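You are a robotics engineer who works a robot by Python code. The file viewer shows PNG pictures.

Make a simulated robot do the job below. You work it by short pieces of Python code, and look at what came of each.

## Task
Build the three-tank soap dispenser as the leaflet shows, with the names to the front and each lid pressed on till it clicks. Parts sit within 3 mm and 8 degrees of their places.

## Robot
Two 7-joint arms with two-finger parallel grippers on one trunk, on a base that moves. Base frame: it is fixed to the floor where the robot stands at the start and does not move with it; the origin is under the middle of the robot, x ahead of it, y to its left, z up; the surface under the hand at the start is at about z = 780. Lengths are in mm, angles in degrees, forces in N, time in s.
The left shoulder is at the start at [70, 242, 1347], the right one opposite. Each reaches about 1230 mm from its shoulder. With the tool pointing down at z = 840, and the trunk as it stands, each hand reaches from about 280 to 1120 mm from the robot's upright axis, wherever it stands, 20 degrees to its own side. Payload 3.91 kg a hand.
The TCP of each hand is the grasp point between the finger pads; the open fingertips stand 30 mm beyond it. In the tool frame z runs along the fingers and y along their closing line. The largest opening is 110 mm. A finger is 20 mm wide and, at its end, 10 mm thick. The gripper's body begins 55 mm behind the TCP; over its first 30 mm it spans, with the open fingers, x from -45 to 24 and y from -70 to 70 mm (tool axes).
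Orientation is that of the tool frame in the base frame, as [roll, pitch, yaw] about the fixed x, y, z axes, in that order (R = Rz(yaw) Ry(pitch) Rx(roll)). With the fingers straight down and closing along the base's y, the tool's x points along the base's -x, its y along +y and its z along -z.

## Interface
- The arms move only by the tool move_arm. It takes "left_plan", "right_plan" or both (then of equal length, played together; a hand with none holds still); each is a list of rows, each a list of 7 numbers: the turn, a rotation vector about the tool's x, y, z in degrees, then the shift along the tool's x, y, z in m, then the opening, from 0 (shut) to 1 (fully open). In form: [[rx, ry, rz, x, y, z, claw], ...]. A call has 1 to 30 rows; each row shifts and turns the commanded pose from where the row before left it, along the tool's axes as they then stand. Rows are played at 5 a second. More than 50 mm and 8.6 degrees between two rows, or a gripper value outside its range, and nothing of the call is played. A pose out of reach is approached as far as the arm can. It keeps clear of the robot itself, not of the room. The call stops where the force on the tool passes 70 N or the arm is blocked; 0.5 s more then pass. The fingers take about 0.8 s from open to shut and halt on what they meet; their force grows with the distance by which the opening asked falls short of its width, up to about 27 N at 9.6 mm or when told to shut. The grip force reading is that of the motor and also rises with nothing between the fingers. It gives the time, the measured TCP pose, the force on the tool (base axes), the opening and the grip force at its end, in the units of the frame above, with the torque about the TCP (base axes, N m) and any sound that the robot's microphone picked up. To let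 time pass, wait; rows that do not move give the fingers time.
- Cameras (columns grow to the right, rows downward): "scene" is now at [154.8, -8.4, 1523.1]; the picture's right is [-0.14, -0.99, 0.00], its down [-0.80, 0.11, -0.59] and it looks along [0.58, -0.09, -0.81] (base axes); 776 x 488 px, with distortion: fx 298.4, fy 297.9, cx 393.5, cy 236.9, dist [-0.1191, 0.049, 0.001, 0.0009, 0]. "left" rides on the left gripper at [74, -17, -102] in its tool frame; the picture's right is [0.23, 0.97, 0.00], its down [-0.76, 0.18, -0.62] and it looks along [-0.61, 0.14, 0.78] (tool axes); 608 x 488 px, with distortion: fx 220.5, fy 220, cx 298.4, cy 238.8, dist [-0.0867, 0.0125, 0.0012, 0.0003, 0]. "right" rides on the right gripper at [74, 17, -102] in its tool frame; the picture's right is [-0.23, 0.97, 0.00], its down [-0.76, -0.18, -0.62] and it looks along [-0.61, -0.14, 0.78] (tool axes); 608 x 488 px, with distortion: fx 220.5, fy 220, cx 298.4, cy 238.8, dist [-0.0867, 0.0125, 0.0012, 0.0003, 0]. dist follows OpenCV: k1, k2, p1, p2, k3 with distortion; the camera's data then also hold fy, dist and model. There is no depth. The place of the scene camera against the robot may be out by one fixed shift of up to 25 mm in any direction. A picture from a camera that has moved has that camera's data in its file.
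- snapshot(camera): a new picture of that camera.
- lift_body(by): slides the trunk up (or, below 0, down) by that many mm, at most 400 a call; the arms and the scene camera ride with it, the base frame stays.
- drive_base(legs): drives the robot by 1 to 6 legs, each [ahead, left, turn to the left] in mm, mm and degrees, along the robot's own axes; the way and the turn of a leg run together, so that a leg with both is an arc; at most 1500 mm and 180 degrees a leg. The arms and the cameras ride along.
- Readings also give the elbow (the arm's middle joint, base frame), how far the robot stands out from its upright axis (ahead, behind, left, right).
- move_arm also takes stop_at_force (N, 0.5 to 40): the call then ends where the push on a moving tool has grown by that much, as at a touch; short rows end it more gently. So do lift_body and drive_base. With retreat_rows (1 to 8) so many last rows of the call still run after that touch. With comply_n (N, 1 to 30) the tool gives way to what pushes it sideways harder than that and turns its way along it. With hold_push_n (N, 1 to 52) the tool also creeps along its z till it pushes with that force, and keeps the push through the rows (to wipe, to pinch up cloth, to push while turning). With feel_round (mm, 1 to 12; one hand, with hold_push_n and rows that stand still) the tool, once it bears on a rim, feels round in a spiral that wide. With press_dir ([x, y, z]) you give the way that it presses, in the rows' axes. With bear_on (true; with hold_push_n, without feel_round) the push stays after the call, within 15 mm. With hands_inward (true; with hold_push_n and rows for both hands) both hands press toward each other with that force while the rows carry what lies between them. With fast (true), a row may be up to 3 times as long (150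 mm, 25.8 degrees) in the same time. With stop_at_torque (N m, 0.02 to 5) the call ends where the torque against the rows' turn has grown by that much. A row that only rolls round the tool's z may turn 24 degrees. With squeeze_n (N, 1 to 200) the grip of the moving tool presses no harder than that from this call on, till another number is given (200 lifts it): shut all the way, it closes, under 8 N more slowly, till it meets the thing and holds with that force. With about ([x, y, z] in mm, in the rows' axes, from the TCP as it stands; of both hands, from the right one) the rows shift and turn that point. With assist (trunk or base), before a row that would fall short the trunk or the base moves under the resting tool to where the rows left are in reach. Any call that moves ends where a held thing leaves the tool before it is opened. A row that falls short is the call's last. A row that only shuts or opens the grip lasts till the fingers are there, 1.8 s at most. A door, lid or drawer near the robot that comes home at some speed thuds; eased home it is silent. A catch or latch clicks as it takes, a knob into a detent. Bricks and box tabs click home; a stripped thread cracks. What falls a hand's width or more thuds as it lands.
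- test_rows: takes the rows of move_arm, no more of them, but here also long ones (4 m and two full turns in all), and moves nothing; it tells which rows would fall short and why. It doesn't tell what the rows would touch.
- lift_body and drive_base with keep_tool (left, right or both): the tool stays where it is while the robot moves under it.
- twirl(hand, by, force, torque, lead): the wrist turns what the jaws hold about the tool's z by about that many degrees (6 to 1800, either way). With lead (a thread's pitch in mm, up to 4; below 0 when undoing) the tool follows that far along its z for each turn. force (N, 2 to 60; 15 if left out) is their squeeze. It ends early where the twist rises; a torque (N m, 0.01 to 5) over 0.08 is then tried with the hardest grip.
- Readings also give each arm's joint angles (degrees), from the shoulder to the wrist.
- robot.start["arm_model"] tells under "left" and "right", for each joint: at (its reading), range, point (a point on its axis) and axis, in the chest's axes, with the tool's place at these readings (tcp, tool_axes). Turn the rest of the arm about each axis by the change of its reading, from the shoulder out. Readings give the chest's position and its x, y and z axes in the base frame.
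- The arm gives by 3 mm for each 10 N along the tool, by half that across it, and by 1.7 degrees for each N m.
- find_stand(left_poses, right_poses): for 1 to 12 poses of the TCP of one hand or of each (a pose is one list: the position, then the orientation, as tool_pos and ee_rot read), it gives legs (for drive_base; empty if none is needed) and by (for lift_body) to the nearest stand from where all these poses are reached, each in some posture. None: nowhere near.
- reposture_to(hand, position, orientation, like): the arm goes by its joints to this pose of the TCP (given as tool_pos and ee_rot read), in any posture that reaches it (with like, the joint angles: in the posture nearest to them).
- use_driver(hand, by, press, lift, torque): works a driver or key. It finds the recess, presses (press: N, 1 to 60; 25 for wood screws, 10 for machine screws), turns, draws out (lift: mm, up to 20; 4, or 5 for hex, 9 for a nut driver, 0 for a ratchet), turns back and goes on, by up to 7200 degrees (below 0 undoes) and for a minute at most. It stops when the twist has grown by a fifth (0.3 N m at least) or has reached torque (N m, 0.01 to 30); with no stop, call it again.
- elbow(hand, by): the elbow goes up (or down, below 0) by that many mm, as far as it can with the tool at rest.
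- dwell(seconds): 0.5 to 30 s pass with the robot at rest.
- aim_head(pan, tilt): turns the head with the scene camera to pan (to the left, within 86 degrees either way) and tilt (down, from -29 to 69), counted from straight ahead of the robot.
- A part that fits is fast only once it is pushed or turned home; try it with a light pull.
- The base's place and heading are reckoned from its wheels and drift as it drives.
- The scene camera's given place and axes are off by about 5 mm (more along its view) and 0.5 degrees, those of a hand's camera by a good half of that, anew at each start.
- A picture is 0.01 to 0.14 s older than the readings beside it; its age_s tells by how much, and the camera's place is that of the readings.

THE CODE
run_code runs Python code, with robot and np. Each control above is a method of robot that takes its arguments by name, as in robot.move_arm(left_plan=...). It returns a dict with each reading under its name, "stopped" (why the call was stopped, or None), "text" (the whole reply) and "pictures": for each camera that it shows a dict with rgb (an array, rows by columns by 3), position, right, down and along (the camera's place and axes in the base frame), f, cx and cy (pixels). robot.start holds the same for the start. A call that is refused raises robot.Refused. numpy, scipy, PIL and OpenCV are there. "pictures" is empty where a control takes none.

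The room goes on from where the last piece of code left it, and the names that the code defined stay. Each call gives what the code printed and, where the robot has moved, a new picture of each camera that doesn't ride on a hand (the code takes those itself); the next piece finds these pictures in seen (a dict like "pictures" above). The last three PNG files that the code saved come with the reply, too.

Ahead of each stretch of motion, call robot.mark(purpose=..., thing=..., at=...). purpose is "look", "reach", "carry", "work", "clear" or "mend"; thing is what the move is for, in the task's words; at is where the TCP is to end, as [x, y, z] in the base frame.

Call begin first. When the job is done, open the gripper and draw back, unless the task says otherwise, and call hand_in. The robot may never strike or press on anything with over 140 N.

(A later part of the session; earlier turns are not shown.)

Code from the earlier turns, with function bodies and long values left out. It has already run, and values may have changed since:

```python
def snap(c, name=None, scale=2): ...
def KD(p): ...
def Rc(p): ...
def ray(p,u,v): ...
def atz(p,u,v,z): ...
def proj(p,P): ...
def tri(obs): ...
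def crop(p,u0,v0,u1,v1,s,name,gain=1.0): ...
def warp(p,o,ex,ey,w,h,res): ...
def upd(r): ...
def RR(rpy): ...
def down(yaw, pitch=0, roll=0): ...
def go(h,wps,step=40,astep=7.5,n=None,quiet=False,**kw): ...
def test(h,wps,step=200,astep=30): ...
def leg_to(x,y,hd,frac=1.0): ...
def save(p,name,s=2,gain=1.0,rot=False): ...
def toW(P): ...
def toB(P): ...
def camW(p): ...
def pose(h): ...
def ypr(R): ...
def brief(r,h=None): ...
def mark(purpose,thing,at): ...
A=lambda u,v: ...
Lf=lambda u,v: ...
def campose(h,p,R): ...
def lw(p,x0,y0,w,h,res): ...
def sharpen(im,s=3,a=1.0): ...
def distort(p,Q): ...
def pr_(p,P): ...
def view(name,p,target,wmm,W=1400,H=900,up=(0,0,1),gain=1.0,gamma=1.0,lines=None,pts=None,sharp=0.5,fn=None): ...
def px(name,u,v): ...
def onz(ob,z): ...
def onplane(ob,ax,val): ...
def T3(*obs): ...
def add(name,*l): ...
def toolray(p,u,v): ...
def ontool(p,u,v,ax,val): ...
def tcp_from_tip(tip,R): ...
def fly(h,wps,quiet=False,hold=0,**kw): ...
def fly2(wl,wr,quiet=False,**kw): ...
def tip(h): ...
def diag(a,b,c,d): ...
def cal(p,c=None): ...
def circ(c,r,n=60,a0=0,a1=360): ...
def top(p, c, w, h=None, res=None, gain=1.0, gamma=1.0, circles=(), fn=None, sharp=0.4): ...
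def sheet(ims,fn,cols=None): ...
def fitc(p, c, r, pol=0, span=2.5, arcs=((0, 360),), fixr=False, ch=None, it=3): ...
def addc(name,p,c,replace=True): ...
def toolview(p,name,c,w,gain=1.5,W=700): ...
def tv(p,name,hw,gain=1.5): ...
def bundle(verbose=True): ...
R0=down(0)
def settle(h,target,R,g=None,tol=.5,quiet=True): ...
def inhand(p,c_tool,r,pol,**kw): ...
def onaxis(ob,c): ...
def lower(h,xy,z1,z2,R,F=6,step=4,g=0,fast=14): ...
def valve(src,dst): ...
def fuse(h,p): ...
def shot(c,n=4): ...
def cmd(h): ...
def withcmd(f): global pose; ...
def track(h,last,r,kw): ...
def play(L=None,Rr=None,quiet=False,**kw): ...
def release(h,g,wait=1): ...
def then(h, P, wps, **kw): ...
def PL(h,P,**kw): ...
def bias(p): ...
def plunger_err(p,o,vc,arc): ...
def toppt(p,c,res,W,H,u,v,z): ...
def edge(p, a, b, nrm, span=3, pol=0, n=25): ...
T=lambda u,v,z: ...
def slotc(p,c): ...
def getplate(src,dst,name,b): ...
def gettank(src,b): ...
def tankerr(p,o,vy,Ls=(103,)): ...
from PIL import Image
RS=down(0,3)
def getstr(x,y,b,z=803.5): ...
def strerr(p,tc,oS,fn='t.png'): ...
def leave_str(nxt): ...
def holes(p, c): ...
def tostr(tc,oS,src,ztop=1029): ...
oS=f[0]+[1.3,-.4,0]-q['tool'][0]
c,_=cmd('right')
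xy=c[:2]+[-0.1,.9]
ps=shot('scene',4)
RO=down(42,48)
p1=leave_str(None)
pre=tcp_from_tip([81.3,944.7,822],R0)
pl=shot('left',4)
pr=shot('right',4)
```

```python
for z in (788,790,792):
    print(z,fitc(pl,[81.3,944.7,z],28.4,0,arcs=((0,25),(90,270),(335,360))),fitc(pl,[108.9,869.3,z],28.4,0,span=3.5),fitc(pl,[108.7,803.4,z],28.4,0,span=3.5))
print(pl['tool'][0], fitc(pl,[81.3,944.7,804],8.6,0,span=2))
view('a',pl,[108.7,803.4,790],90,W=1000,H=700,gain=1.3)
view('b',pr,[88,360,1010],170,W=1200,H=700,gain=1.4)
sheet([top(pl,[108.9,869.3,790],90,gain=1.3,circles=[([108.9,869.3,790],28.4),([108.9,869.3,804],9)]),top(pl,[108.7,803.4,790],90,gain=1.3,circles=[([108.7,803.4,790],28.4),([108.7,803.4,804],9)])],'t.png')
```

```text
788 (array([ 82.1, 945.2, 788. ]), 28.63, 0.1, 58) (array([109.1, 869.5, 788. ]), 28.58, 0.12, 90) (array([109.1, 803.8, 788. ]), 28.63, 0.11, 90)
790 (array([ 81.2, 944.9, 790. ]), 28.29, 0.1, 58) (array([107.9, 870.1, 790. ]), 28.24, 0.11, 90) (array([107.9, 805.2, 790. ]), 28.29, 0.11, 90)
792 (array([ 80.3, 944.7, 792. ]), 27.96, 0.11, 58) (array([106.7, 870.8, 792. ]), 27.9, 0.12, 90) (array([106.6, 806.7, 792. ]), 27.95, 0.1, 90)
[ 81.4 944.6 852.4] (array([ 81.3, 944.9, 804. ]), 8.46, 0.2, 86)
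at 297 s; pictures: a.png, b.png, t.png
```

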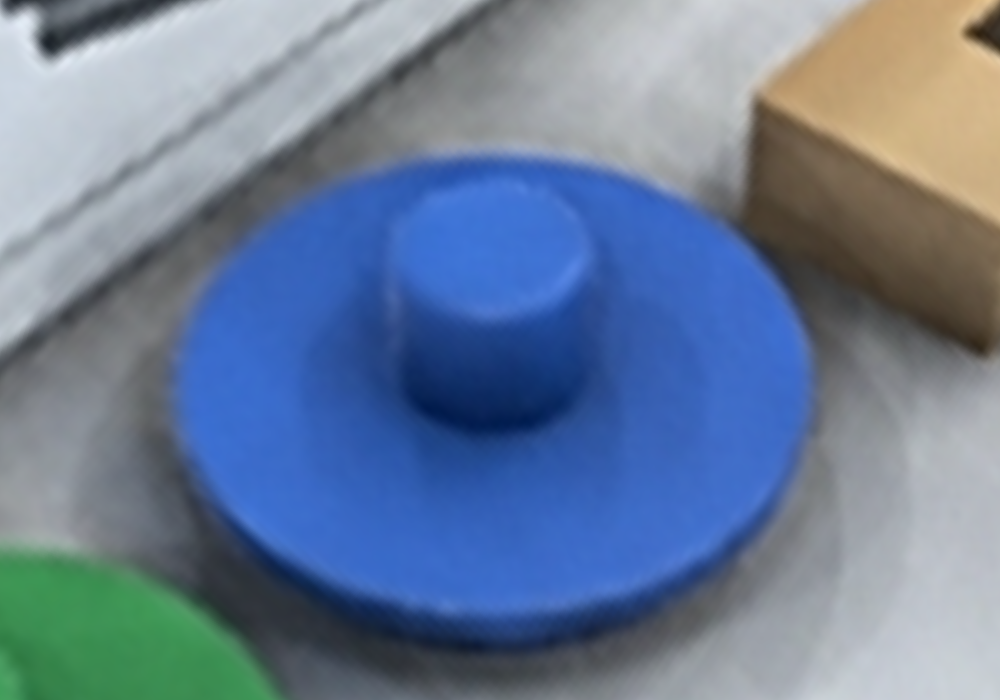

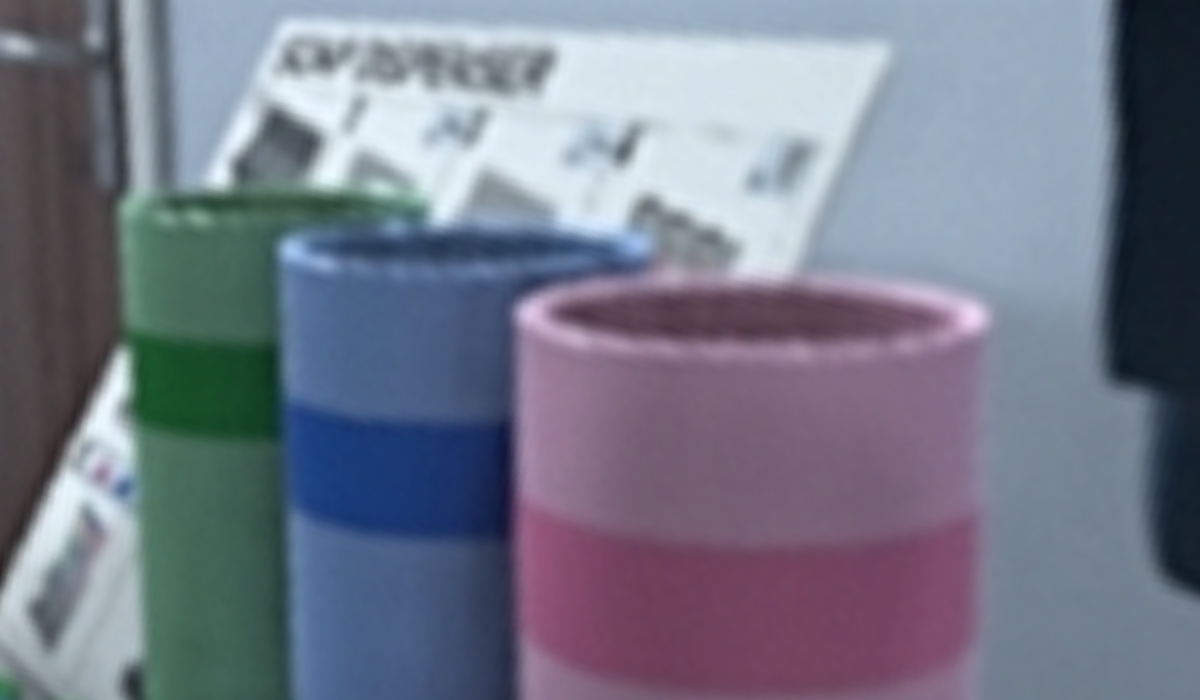

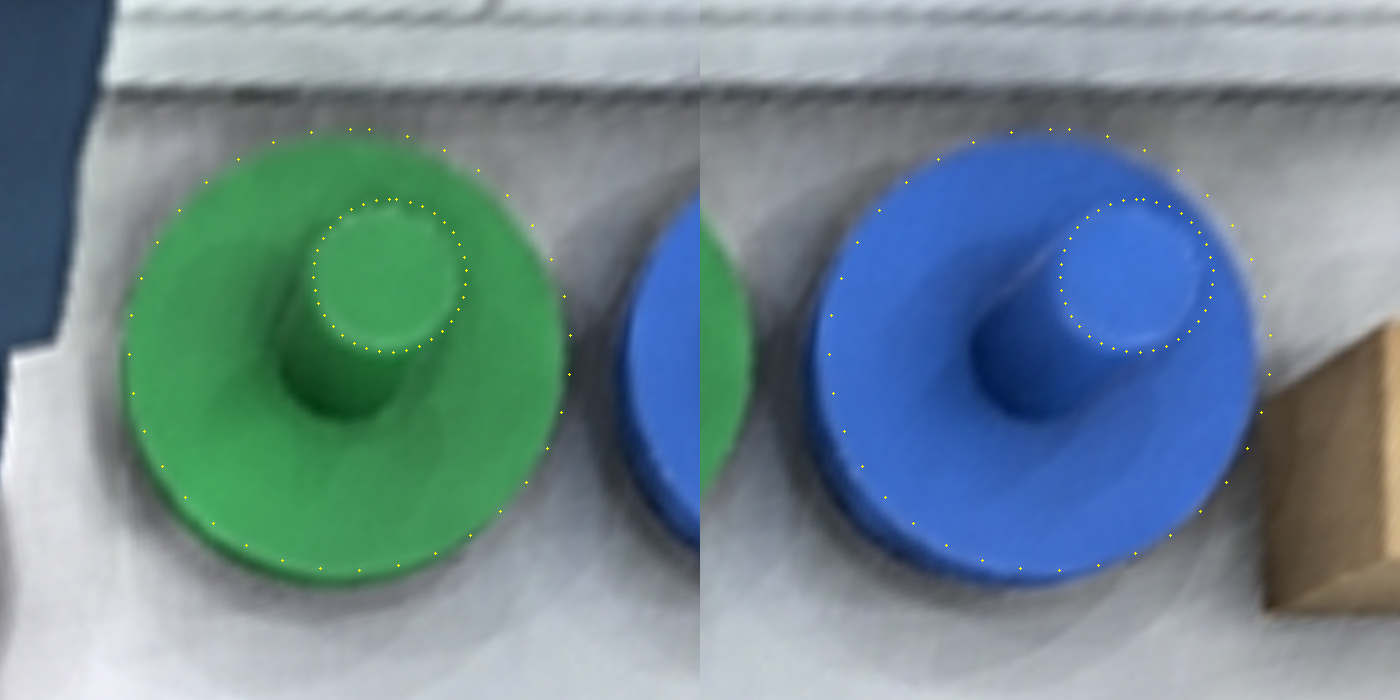

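```python
def getlid(x,y,b,z=790.6):
    fly('left',[(tcp_from_tip([x,y,z+8],R0)+b*.6,R0,.27,14),(tcp_from_tip([x,y,z],R0)+b*.6,R0,.26,8)],quiet=True,blend=2)
    go('left',[(None,None,0)],n=1,squeeze_n=200)
    return shot('left',4)
q=getlid(81.6,945.0,bias(pl))
f=fitc(q,[81.6,945,789],28.4,0,arcs=((70,290),)); print(q['tool'][0],f)
oL=f[0]-q['tool'][0]; print(oL)
top(q,f[0],90,gain=1.1,circles=[(f[0],28.4),(f[0]+[0,0,14.5],8.5),(f[0],8.5)],fn='t.png')
```

```text
left W [ 82.4 944.2 821.7] ypr [-0.4 -0.3 -0.1] F [-0.1  1.1  1.1] T [-0.01, 0.01, 0.05] w 16.1 gf 27.0 q [ 39  68 -81  98  63 -56  37] elb [-263. 1161. 1309.]
t 299.8 stopped: None
[ 82.5 944.7 821.6] (array([ 82.7, 944.5, 789. ]), 28.79, 0.11, 54)
[  0.2  -0.2 -32.6]
at 300 s; pictures: scene, t.png
```

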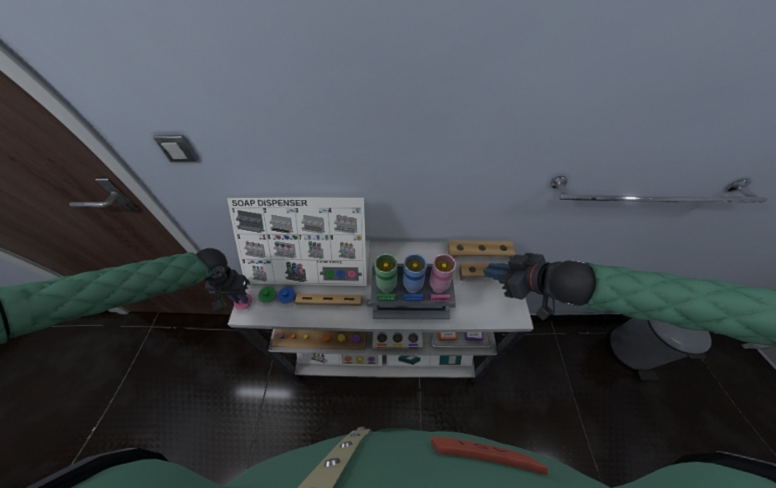

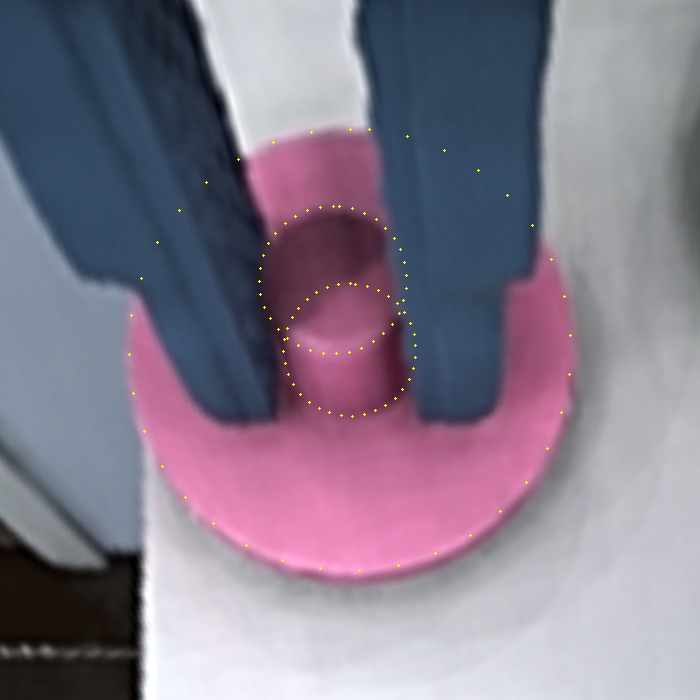

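```python
oL=np.array([0.0,-0.2,-31.8])
def tolid(tc,oL,src,ztop=1037):
    c,_=cmd('left')
    mark('carry','lid',np.array([*tc,1025])-oL)
    wp=[(c+[0,0,35],R0,0,20),(np.array([88,max(src[1]-230,575),1045])-oL,R0,0)]
    if tc[1]<450: wp.append((np.array([88,520,1060])-oL,R0,0))
    wp+=[(np.array([tc[0],tc[1]+10,1058])-oL,R0,0),(np.array([*tc,ztop])-oL,R0,0,12)]
    fly('left',wp,blend=25)
tc=(87.5,321.6)
tolid(tc,oL,(82,945))
pl=shot('left',5); pr=shot('right',6); print(bias(pl))
c=pl['tool'][0]+oL
print(c,fitc(pl,c,28.4,0,arcs=((70,290),)))
print(fitc(pl,[*tc,1022],25.5,+1,arcs=((130,230),),fixr=True,span=3),fitc(pl,[87.5,397,1022],25.5,+1))
top(pl,[*tc,1022],100,gain=1.1,circles=[(c,28.4),([*tc,1022],25.5),([*tc,1022],28.5)],fn='t.png',res=.1)
view('b',pr,[*tc,1025],90,W=1200,H=700,gain=1.4)
```

```text
left W [  89.3  324.5 1068.9] ypr [ 0.1 -0.  -0.1] F [-0.3  0.4 -0.5] T [0.0, 0.01, -0.02] w 16.1 gf 27.5 q [ 56  19 -81 112  59 -98  87] elb [  22.  822. 1204.]
t 305.1 stopped: None
[-1.6 -1.7  0.5]
[  89.7  324.1 1036.6] (array([  88. ,  323.6, 1036.6]), 28.45, 0.19, 54)
(array([  85.7,  321.2, 1022. ]), 25.5, 0.14, 24) (array([  85.7,  393.6, 1022. ]), 25.17, 0.11, 90)
at 305 s; pictures: scene, t.png, b.png
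```

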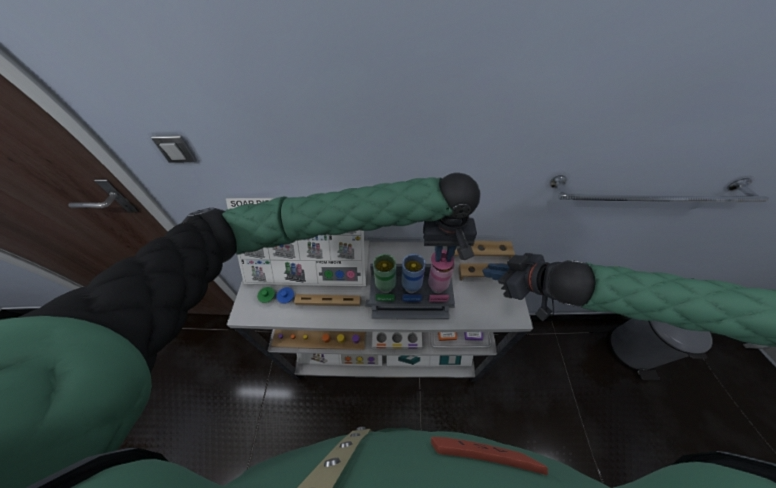

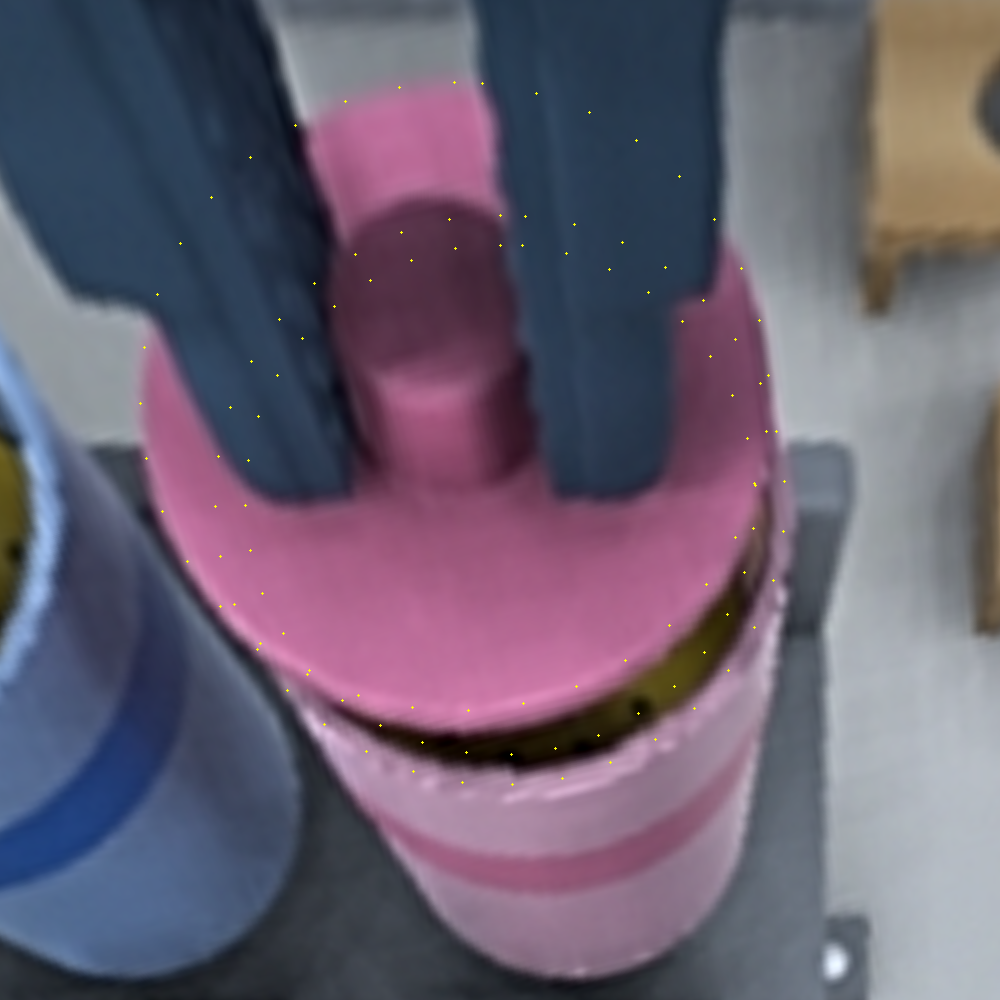

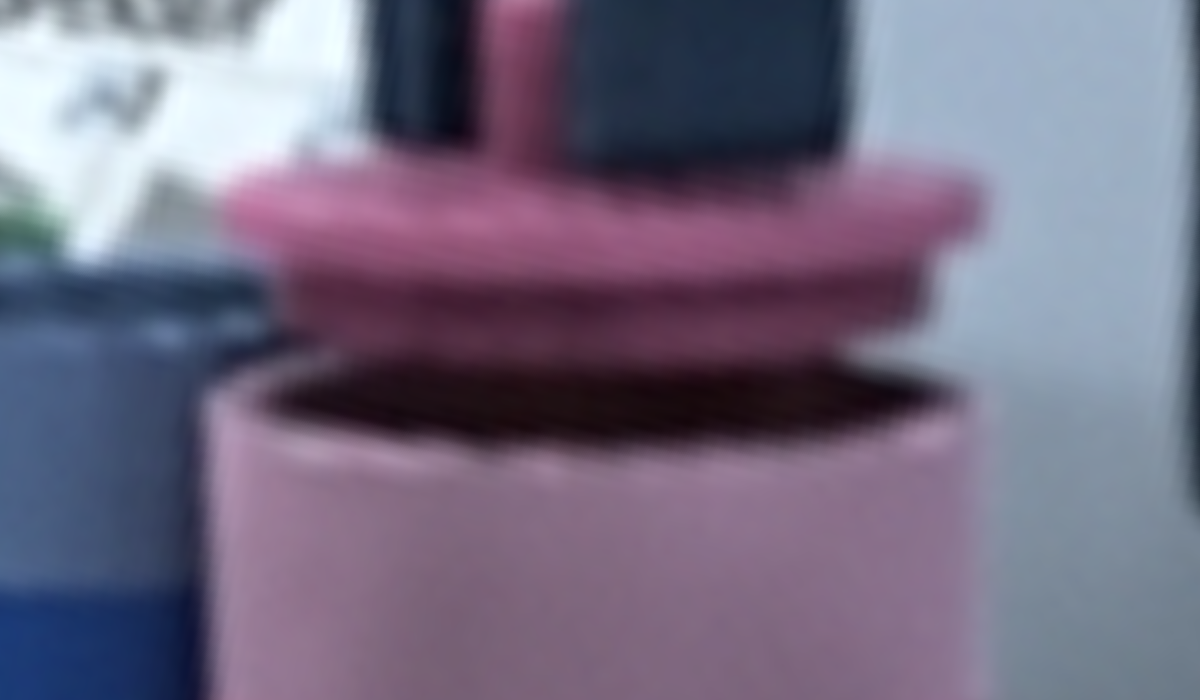

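```python
def lidchk(tc,zc=1024):
    global pl,pr
    pl=shot('left',5); pr=shot('right',6); print('bias',bias(pl),'cmd',cmd('left')[0])
    c=pl['tool'][0]+oL
    print(c,fitc(pl,c,28.4,0,arcs=((70,290),)))
    top(pl,[*tc,1022],100,gain=1.1,circles=[(c,28.4),([*tc,1022],25.5),([*tc,1022],28.5)],fn='t.png',res=.1)
    view('b',pr,[*tc,zc],90,W=1200,H=700,gain=1.4)
c,_=cmd('left')
fly('left',[(c+[-2.3,-2.6,-3],R0,0,4)])
lidchk((85.7,321.2))
```

```text
left W [  86.8  322.3 1066.2] ypr [ 0.1 -0.   0. ] F [0.3 1.3 0.7] T [-0.01, 0.04, -0.01] w 16.1 gf 26.6 q [ 56  19 -81 112  58 -98  87] elb [  19.  823. 1203.]
t 305.8 stopped: None
bias [-1.  -0.9 -0.5] cmd [  86.1  320.7 1065.9]
[  87.1  321.4 1034.7] (array([  85.6,  321.2, 1034.7]), 28.47, 0.14, 50)
at 306 s; pictures: scene, t.png, b.png
```

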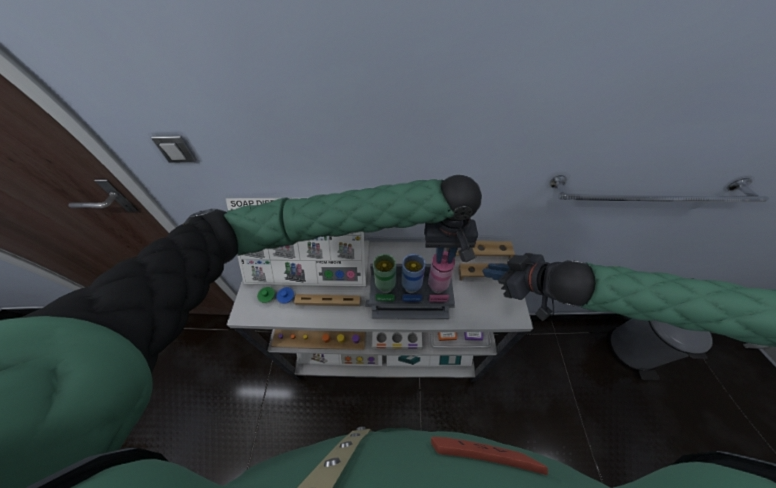

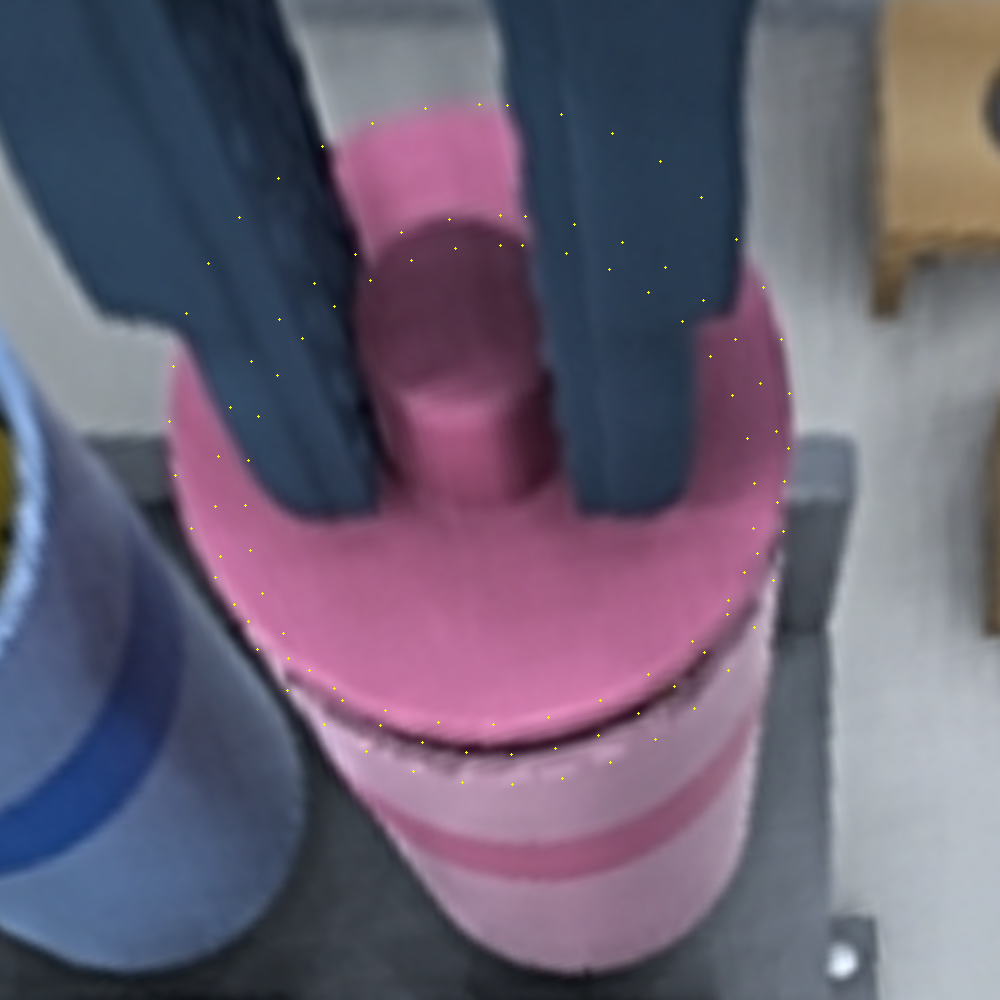

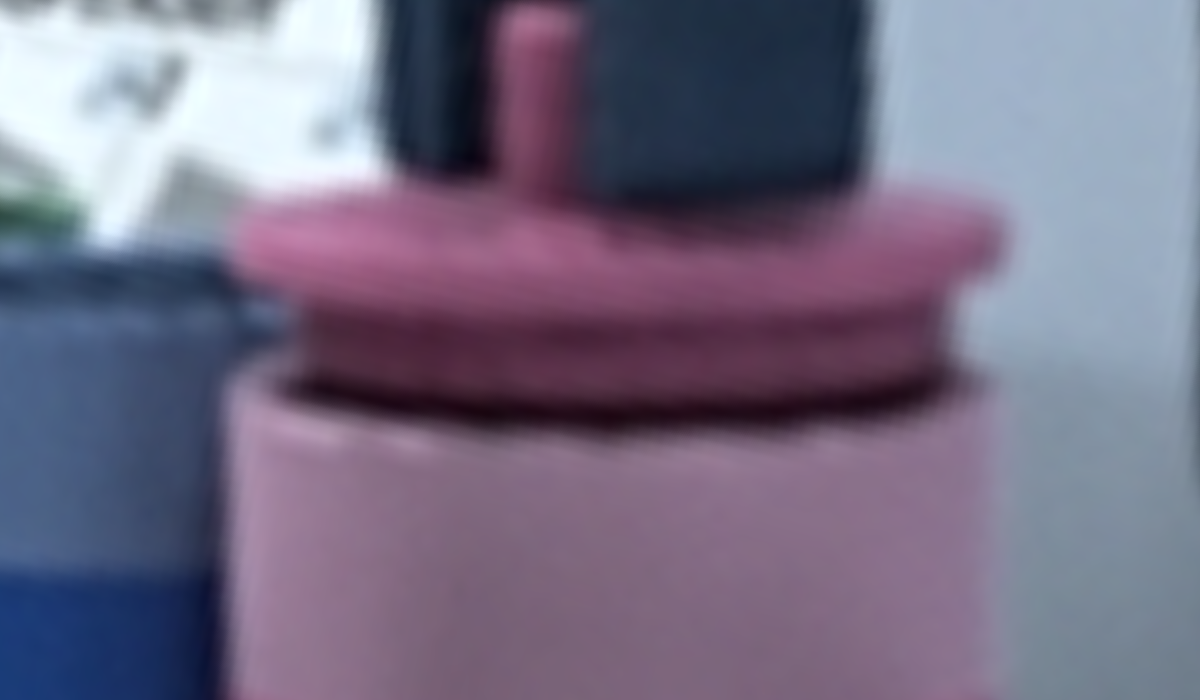

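```python
c,_=cmd('left'); xy=c[:2]+[-.4,0]
mark('work','pink lid',[*xy,c[2]-8])
r=go('left',[([*xy,c[2]-2],R0,0,2),([*xy,c[2]-20],R0,0,2.5)],stop_at_force=25)
lidchk((85.7,321.2))
```

```text
left W [  86.7  319.7 1056.1] ypr [0.  0.3 0.1] F [ 0.2 -0.1  1.7] T [-0.02, -0.0, 0.01] w 16.1 gf 27.0 q [ 56  19 -82 111  58 -98  87] elb [  21.  819. 1202.]
t 308.6 stopped: stopped in row 10 (left hand): the force on the tool changed by as much as was asked; the commanded pose now lies on the row's line, as far along as the tool got
  > heard: snap
  > stopped in row 10 (left hand): the force on the tool changed by as much as was asked; the commanded pose now lies on the row's line, as far along as the tool got
bias [-1.2  0.3  0.1] cmd [  86.2  320.2 1056.1]
[  87.4  319.7 1024.2] (array([  86.8,  319.7, 1024.2]), 28.78, 0.23, 53)
at 309 s; pictures: scene, t.png, b.png
```

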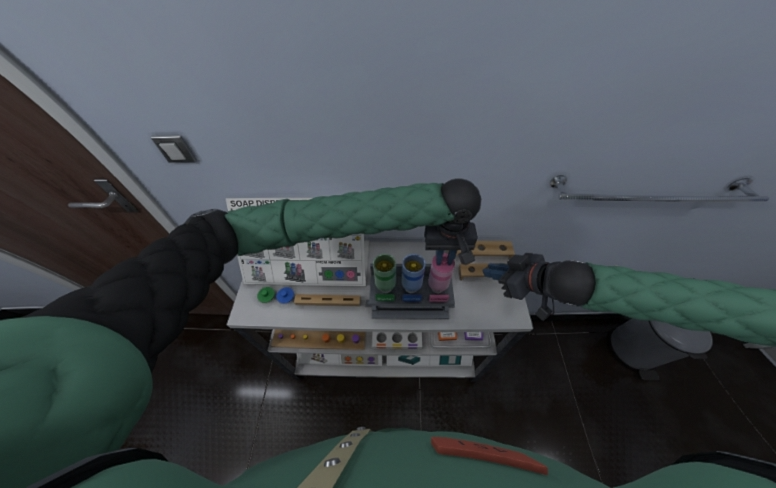

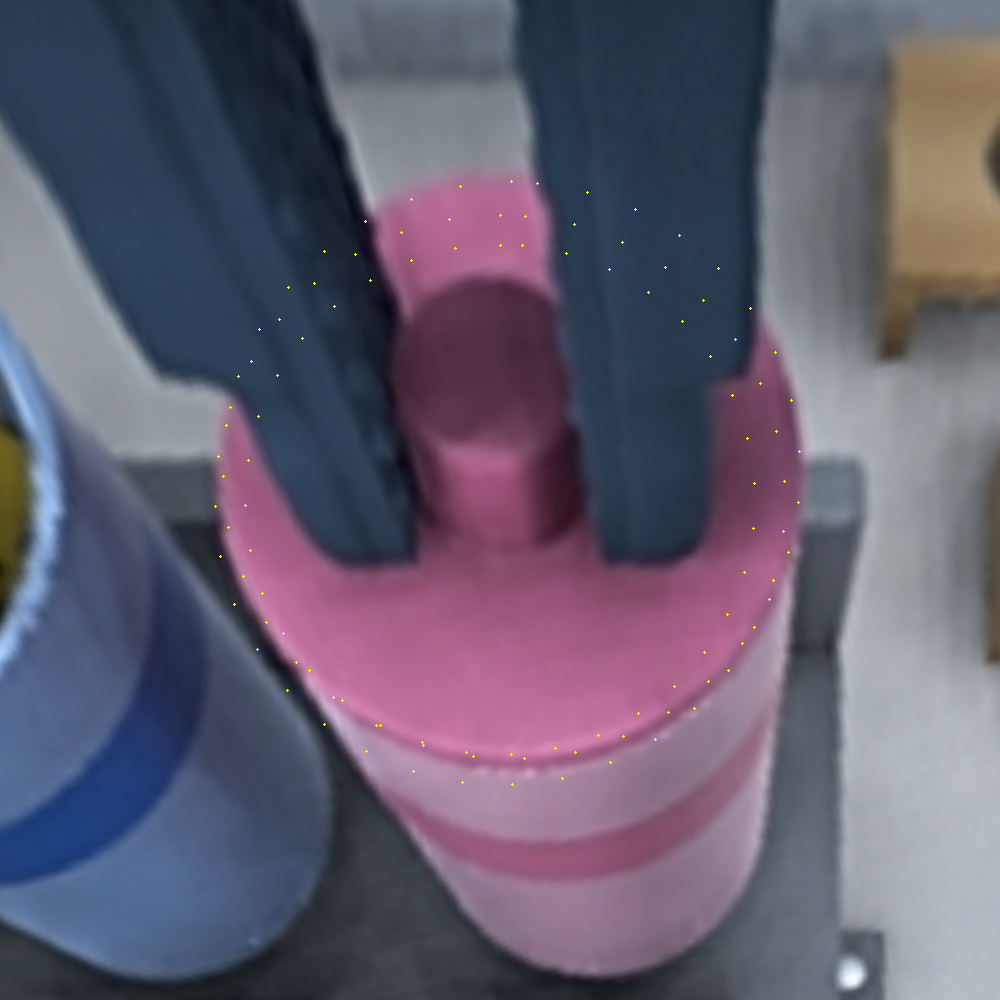

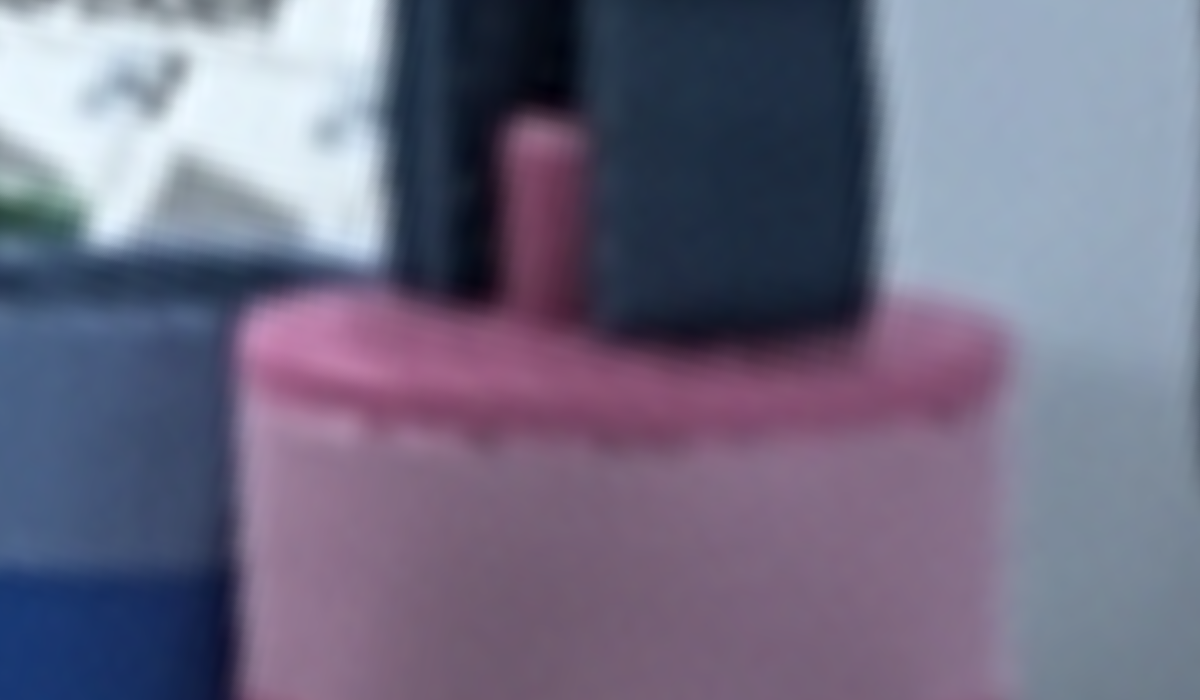

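```python
pr0=pr
c0,_=cmd('left')
r=go('left',[(c0+[0,0,3.5],R0,0,2)],stop_at_force=4)
pr=shot('right',6)
A=view('b',pr0,[87,321,975],150,W=700,H=900,gain=1.4); B=view('c',pr,[87,321,975],150,W=700,H=900,gain=1.4)
sheet([Image.open('b.png'),Image.open('c.png')],'m.png')
```

```text
left W [  85.9  321.2 1058.5] ypr [0.  0.3 0.1] F [-0.1  0.6 -0.1] T [-0.01, 0.07, 0.01] w 16.1 gf 27.1 q [ 56  19 -82 111  58 -98  87] elb [  23.  822. 1207.]
t 309.3 stopped: None
at 309 s; pictures: scene, b.png, c.png, m.png
```

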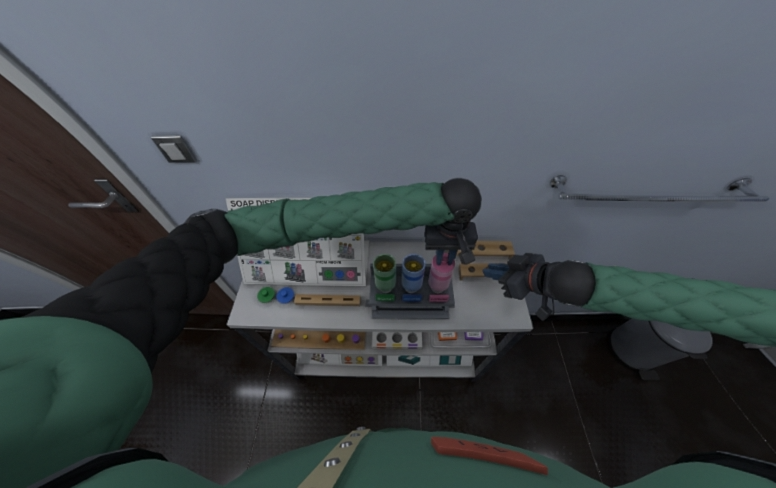

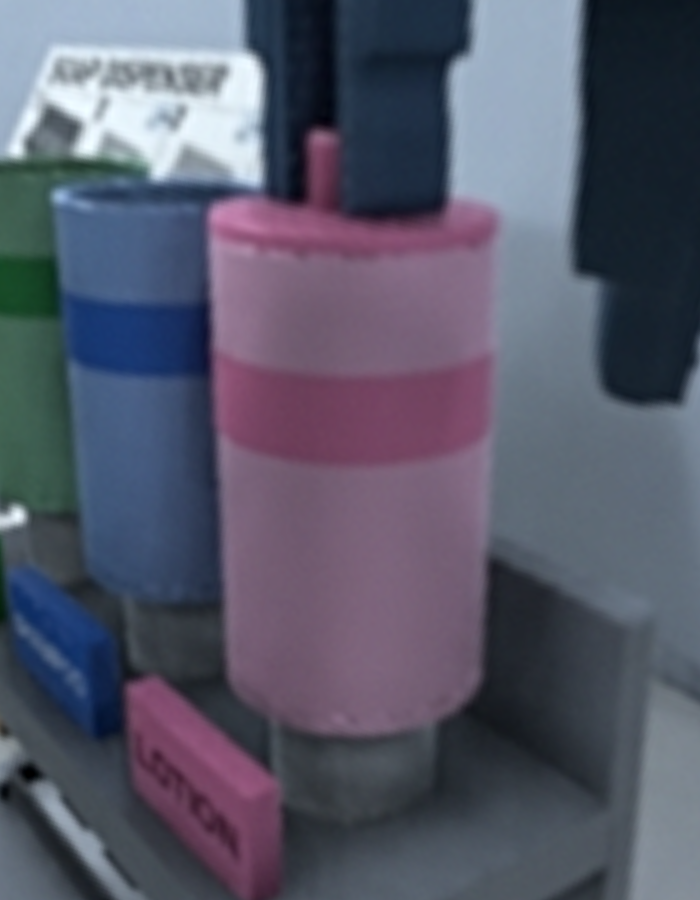

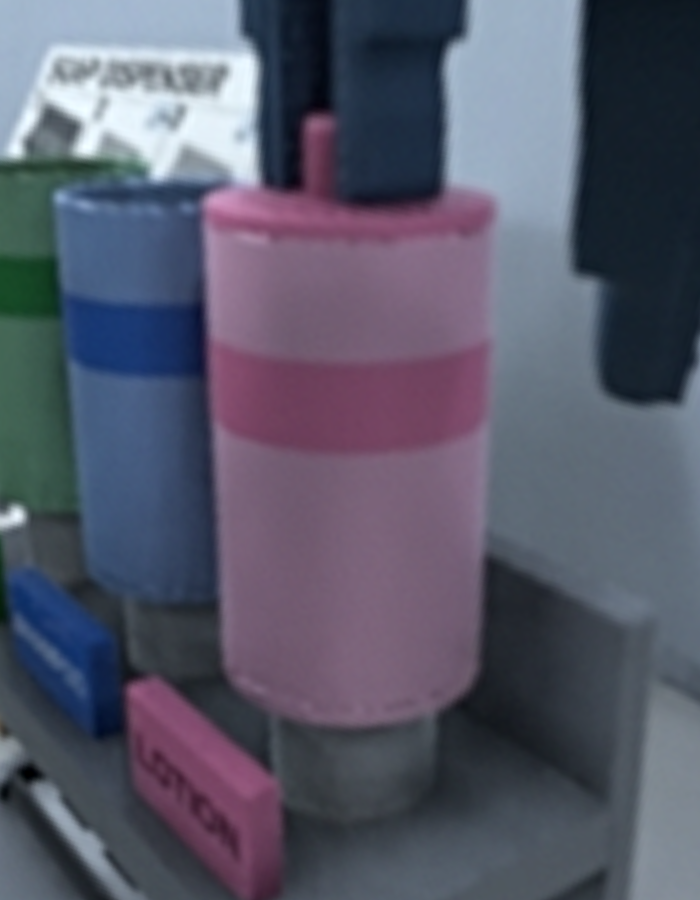

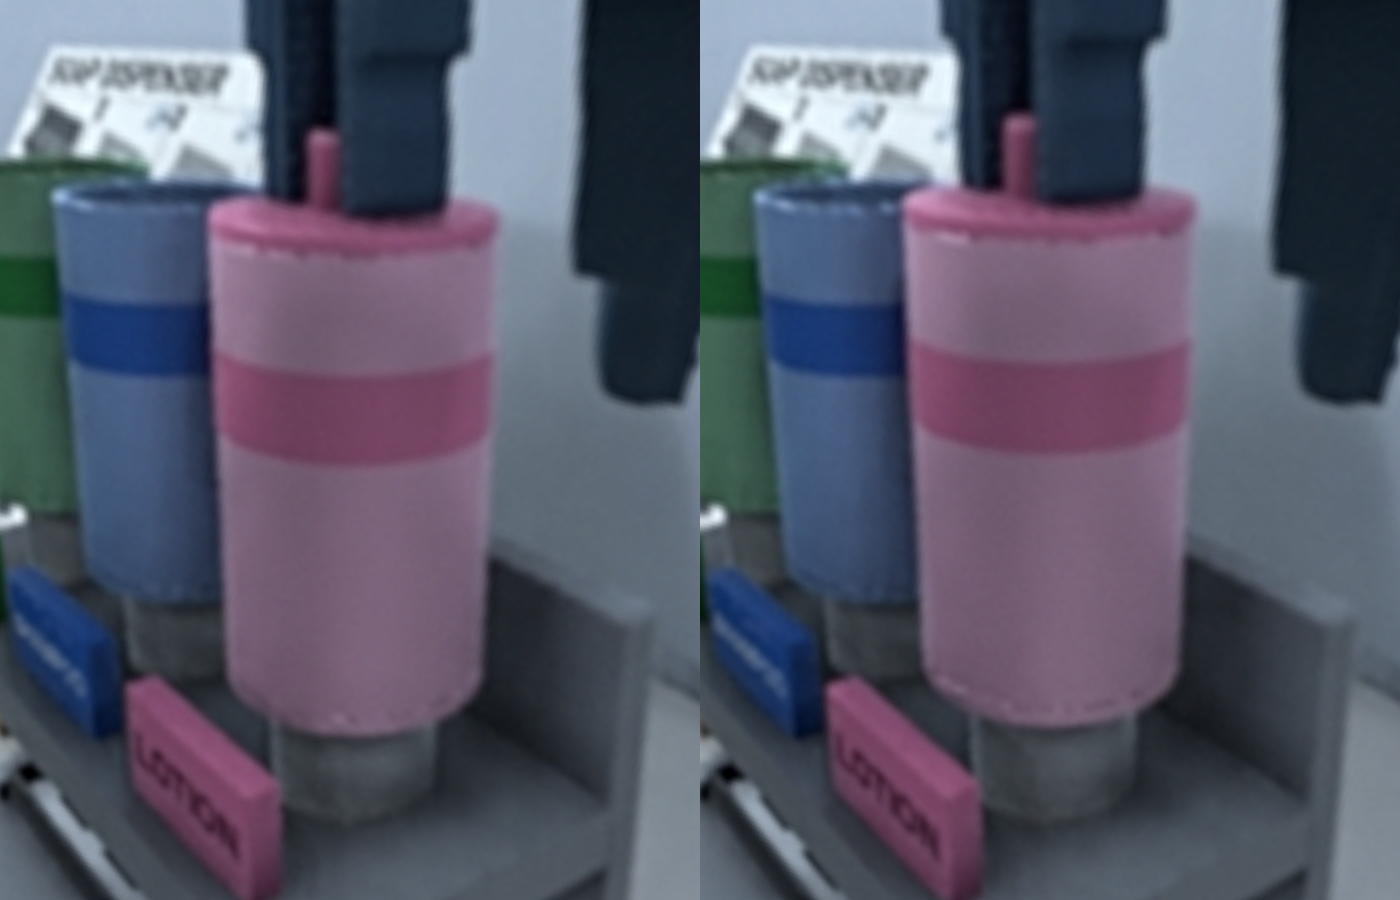

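```python
def setback(c0):
    return go('left',[(c0+[0,0,-.6],R0,0,2)],hold=0) if False else go('left',[(c0+[0,0,-.6],R0,0,2)])
def leave_lid(nxt,name):
    c,_=cmd('left')
    mark('clear','lid',c+[0,0,28])
    PL('left',then('left',release('left',.26),[(c+[0,0,28],R0,.27,18)],ease=False))
    if nxt is not None:
        pre=tcp_from_tip([nxt[0],nxt[1],822],R0)
        mark('reach',name,pre)
        fly('left',[([88,550,1086],R0,.3),(pre+[-4,-25,70],R0,.3),(pre,R0,.3,20)],blend=35)
setback(c0)
leave_lid((108.5,804.5),'blue lid')
pl=shot('left',4); pr=shot('right',6); print(bias(pl))
f=fitc(pl,[108.5,804.5,789],28.4,0,arcs=((0,25),(90,270),(335,360))); print(f)
top(pl,f[0],90,gain=1.2,circles=[(f[0],28.4),(f[0]+[0,0,14.5],8.5),(f[0],8.5)],fn='t.png')
view('c',pr,[87,321,975],150,W=700,H=900,gain=1.4)
```

```text
left W [  85.2  320.3 1056.4] ypr [0.  0.4 0.1] F [ 1.5 -0.1  2.6] T [0.02, -0.05, 0.03] w 16.1 gf 27.1 q [ 56  19 -82 111  58 -98  87] elb [  22.  818. 1203.]
t 310.0 stopped: None
left W [  86.8  321.2 1083.4] ypr [-0.1 -0.2  0.3] F [ 0.3 -0.1  0.3] T [0.03, 0.01, -0.02] w 29.4 gf 0.1 q [  57   19  -80  112   60 -100   88] elb [  28.  816. 1215.]
t 311.8 stopped: None
left W [108.2 804.  851.2] ypr [-0.1 -0.3 -0.1] F [ 0.5 -0.1 -0.1] T [-0.0, -0.01, 0.0] w 33.3 gf 0.1 q [ 43  60 -82 104  57 -65  50] elb [-209. 1122. 1274.]
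t 316.4 stopped: None
[0.3 0.4 0.4]
(array([109.2, 803.2, 789. ]), 28.56, 0.1, 59)
at 316 s; pictures: scene, t.png, c.png
```

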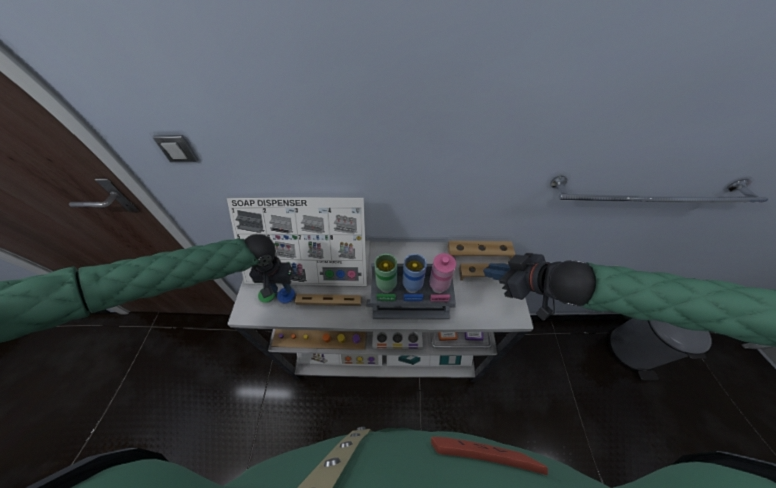

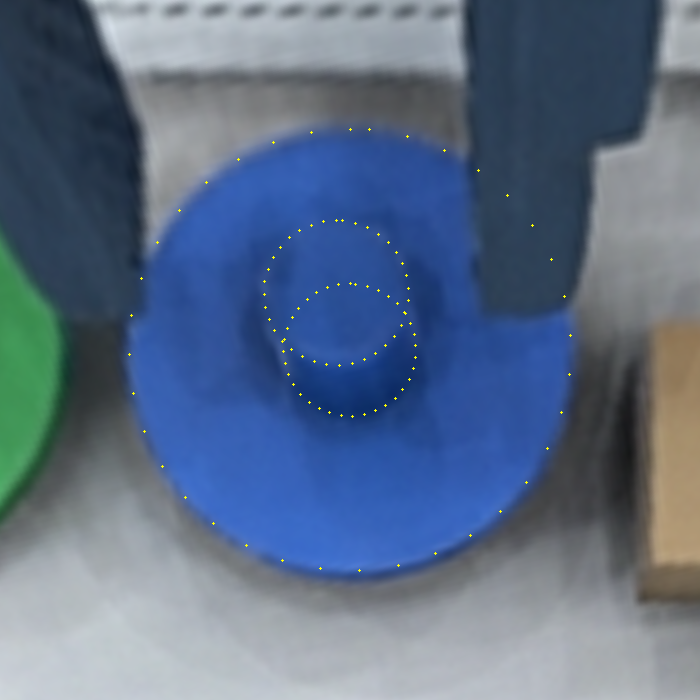

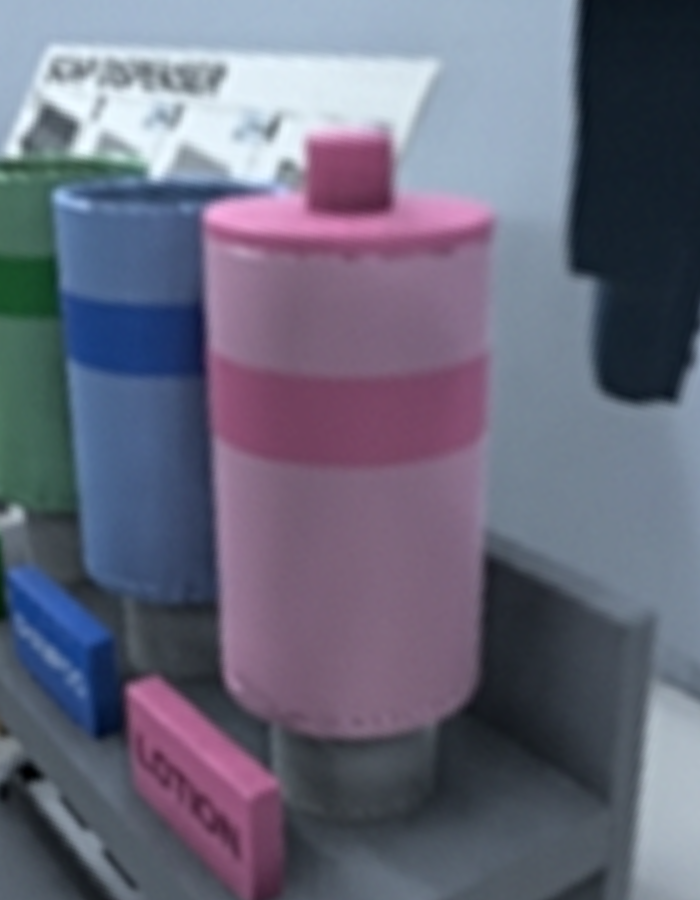

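```python
q=getlid(109.0,803.3,bias(pl))
f=fitc(q,[109.0,803.2,789],28.4,0,arcs=((70,290),)); print(q['tool'][0],f)
o=f[0]-q['tool'][0]; print(o)
if abs(o[0])<2.5 and abs(o[1])<1.5:
    oL=np.array([o[0]+.3,-.2,-31.6])
    tc=(85.8,395.0)
    tolid(tc,oL,(109,803),ztop=1035.5)
    lidchk(tc)
    print(fitc(pl,[*tc,1022],25.5,+1,arcs=((130,230),),fixr=True,span=3),fitc(pl,[86,469,1022],25.5,+1,span=3),fitc(pl,[86,321,1025],28.4,0,span=3))
```

```text
left W [108.7 802.3 820.3] ypr [ 0.  -0.   0.1] F [-0.1  0.   1.4] T [0.04, 0.03, 0.01] w 16.4 gf 27.0 q [ 41  58 -82 102  56 -63  50] elb [-209. 1117. 1257.]
t 318.4 stopped: None
[109.  801.7 820.3] (array([110.1, 801.6, 789. ]), 28.72, 0.11, 53)
[  1.1  -0.2 -31.3]
left W [  85.3  395.7 1068.9] ypr [0.  0.1 0.1] F [ 0.5  1.  -0.2] T [-0.01, -0.02, -0.03] w 16.4 gf 27.3 q [ 55  27 -80 117  59 -98  84] elb [  -4.  888. 1215.]
t 322.8 stopped: None
bias [-0.5 -0.2 -0.9] cmd [  84.7  395.3 1067.6]
[  86.6  395.4 1036.9] (array([  85. ,  395.2, 1036.9]), 28.57, 0.23, 52)
(array([  84.4,  396.7, 1022. ]), 25.5, 0.25, 25) (array([  86. ,  468.8, 1022. ]), 25.31, 0.11, 90) (array([  86.5,  321.1, 1025. ]), 28.51, 0.1, 90)
at 323 s; pictures: scene, t.png, b.png
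```

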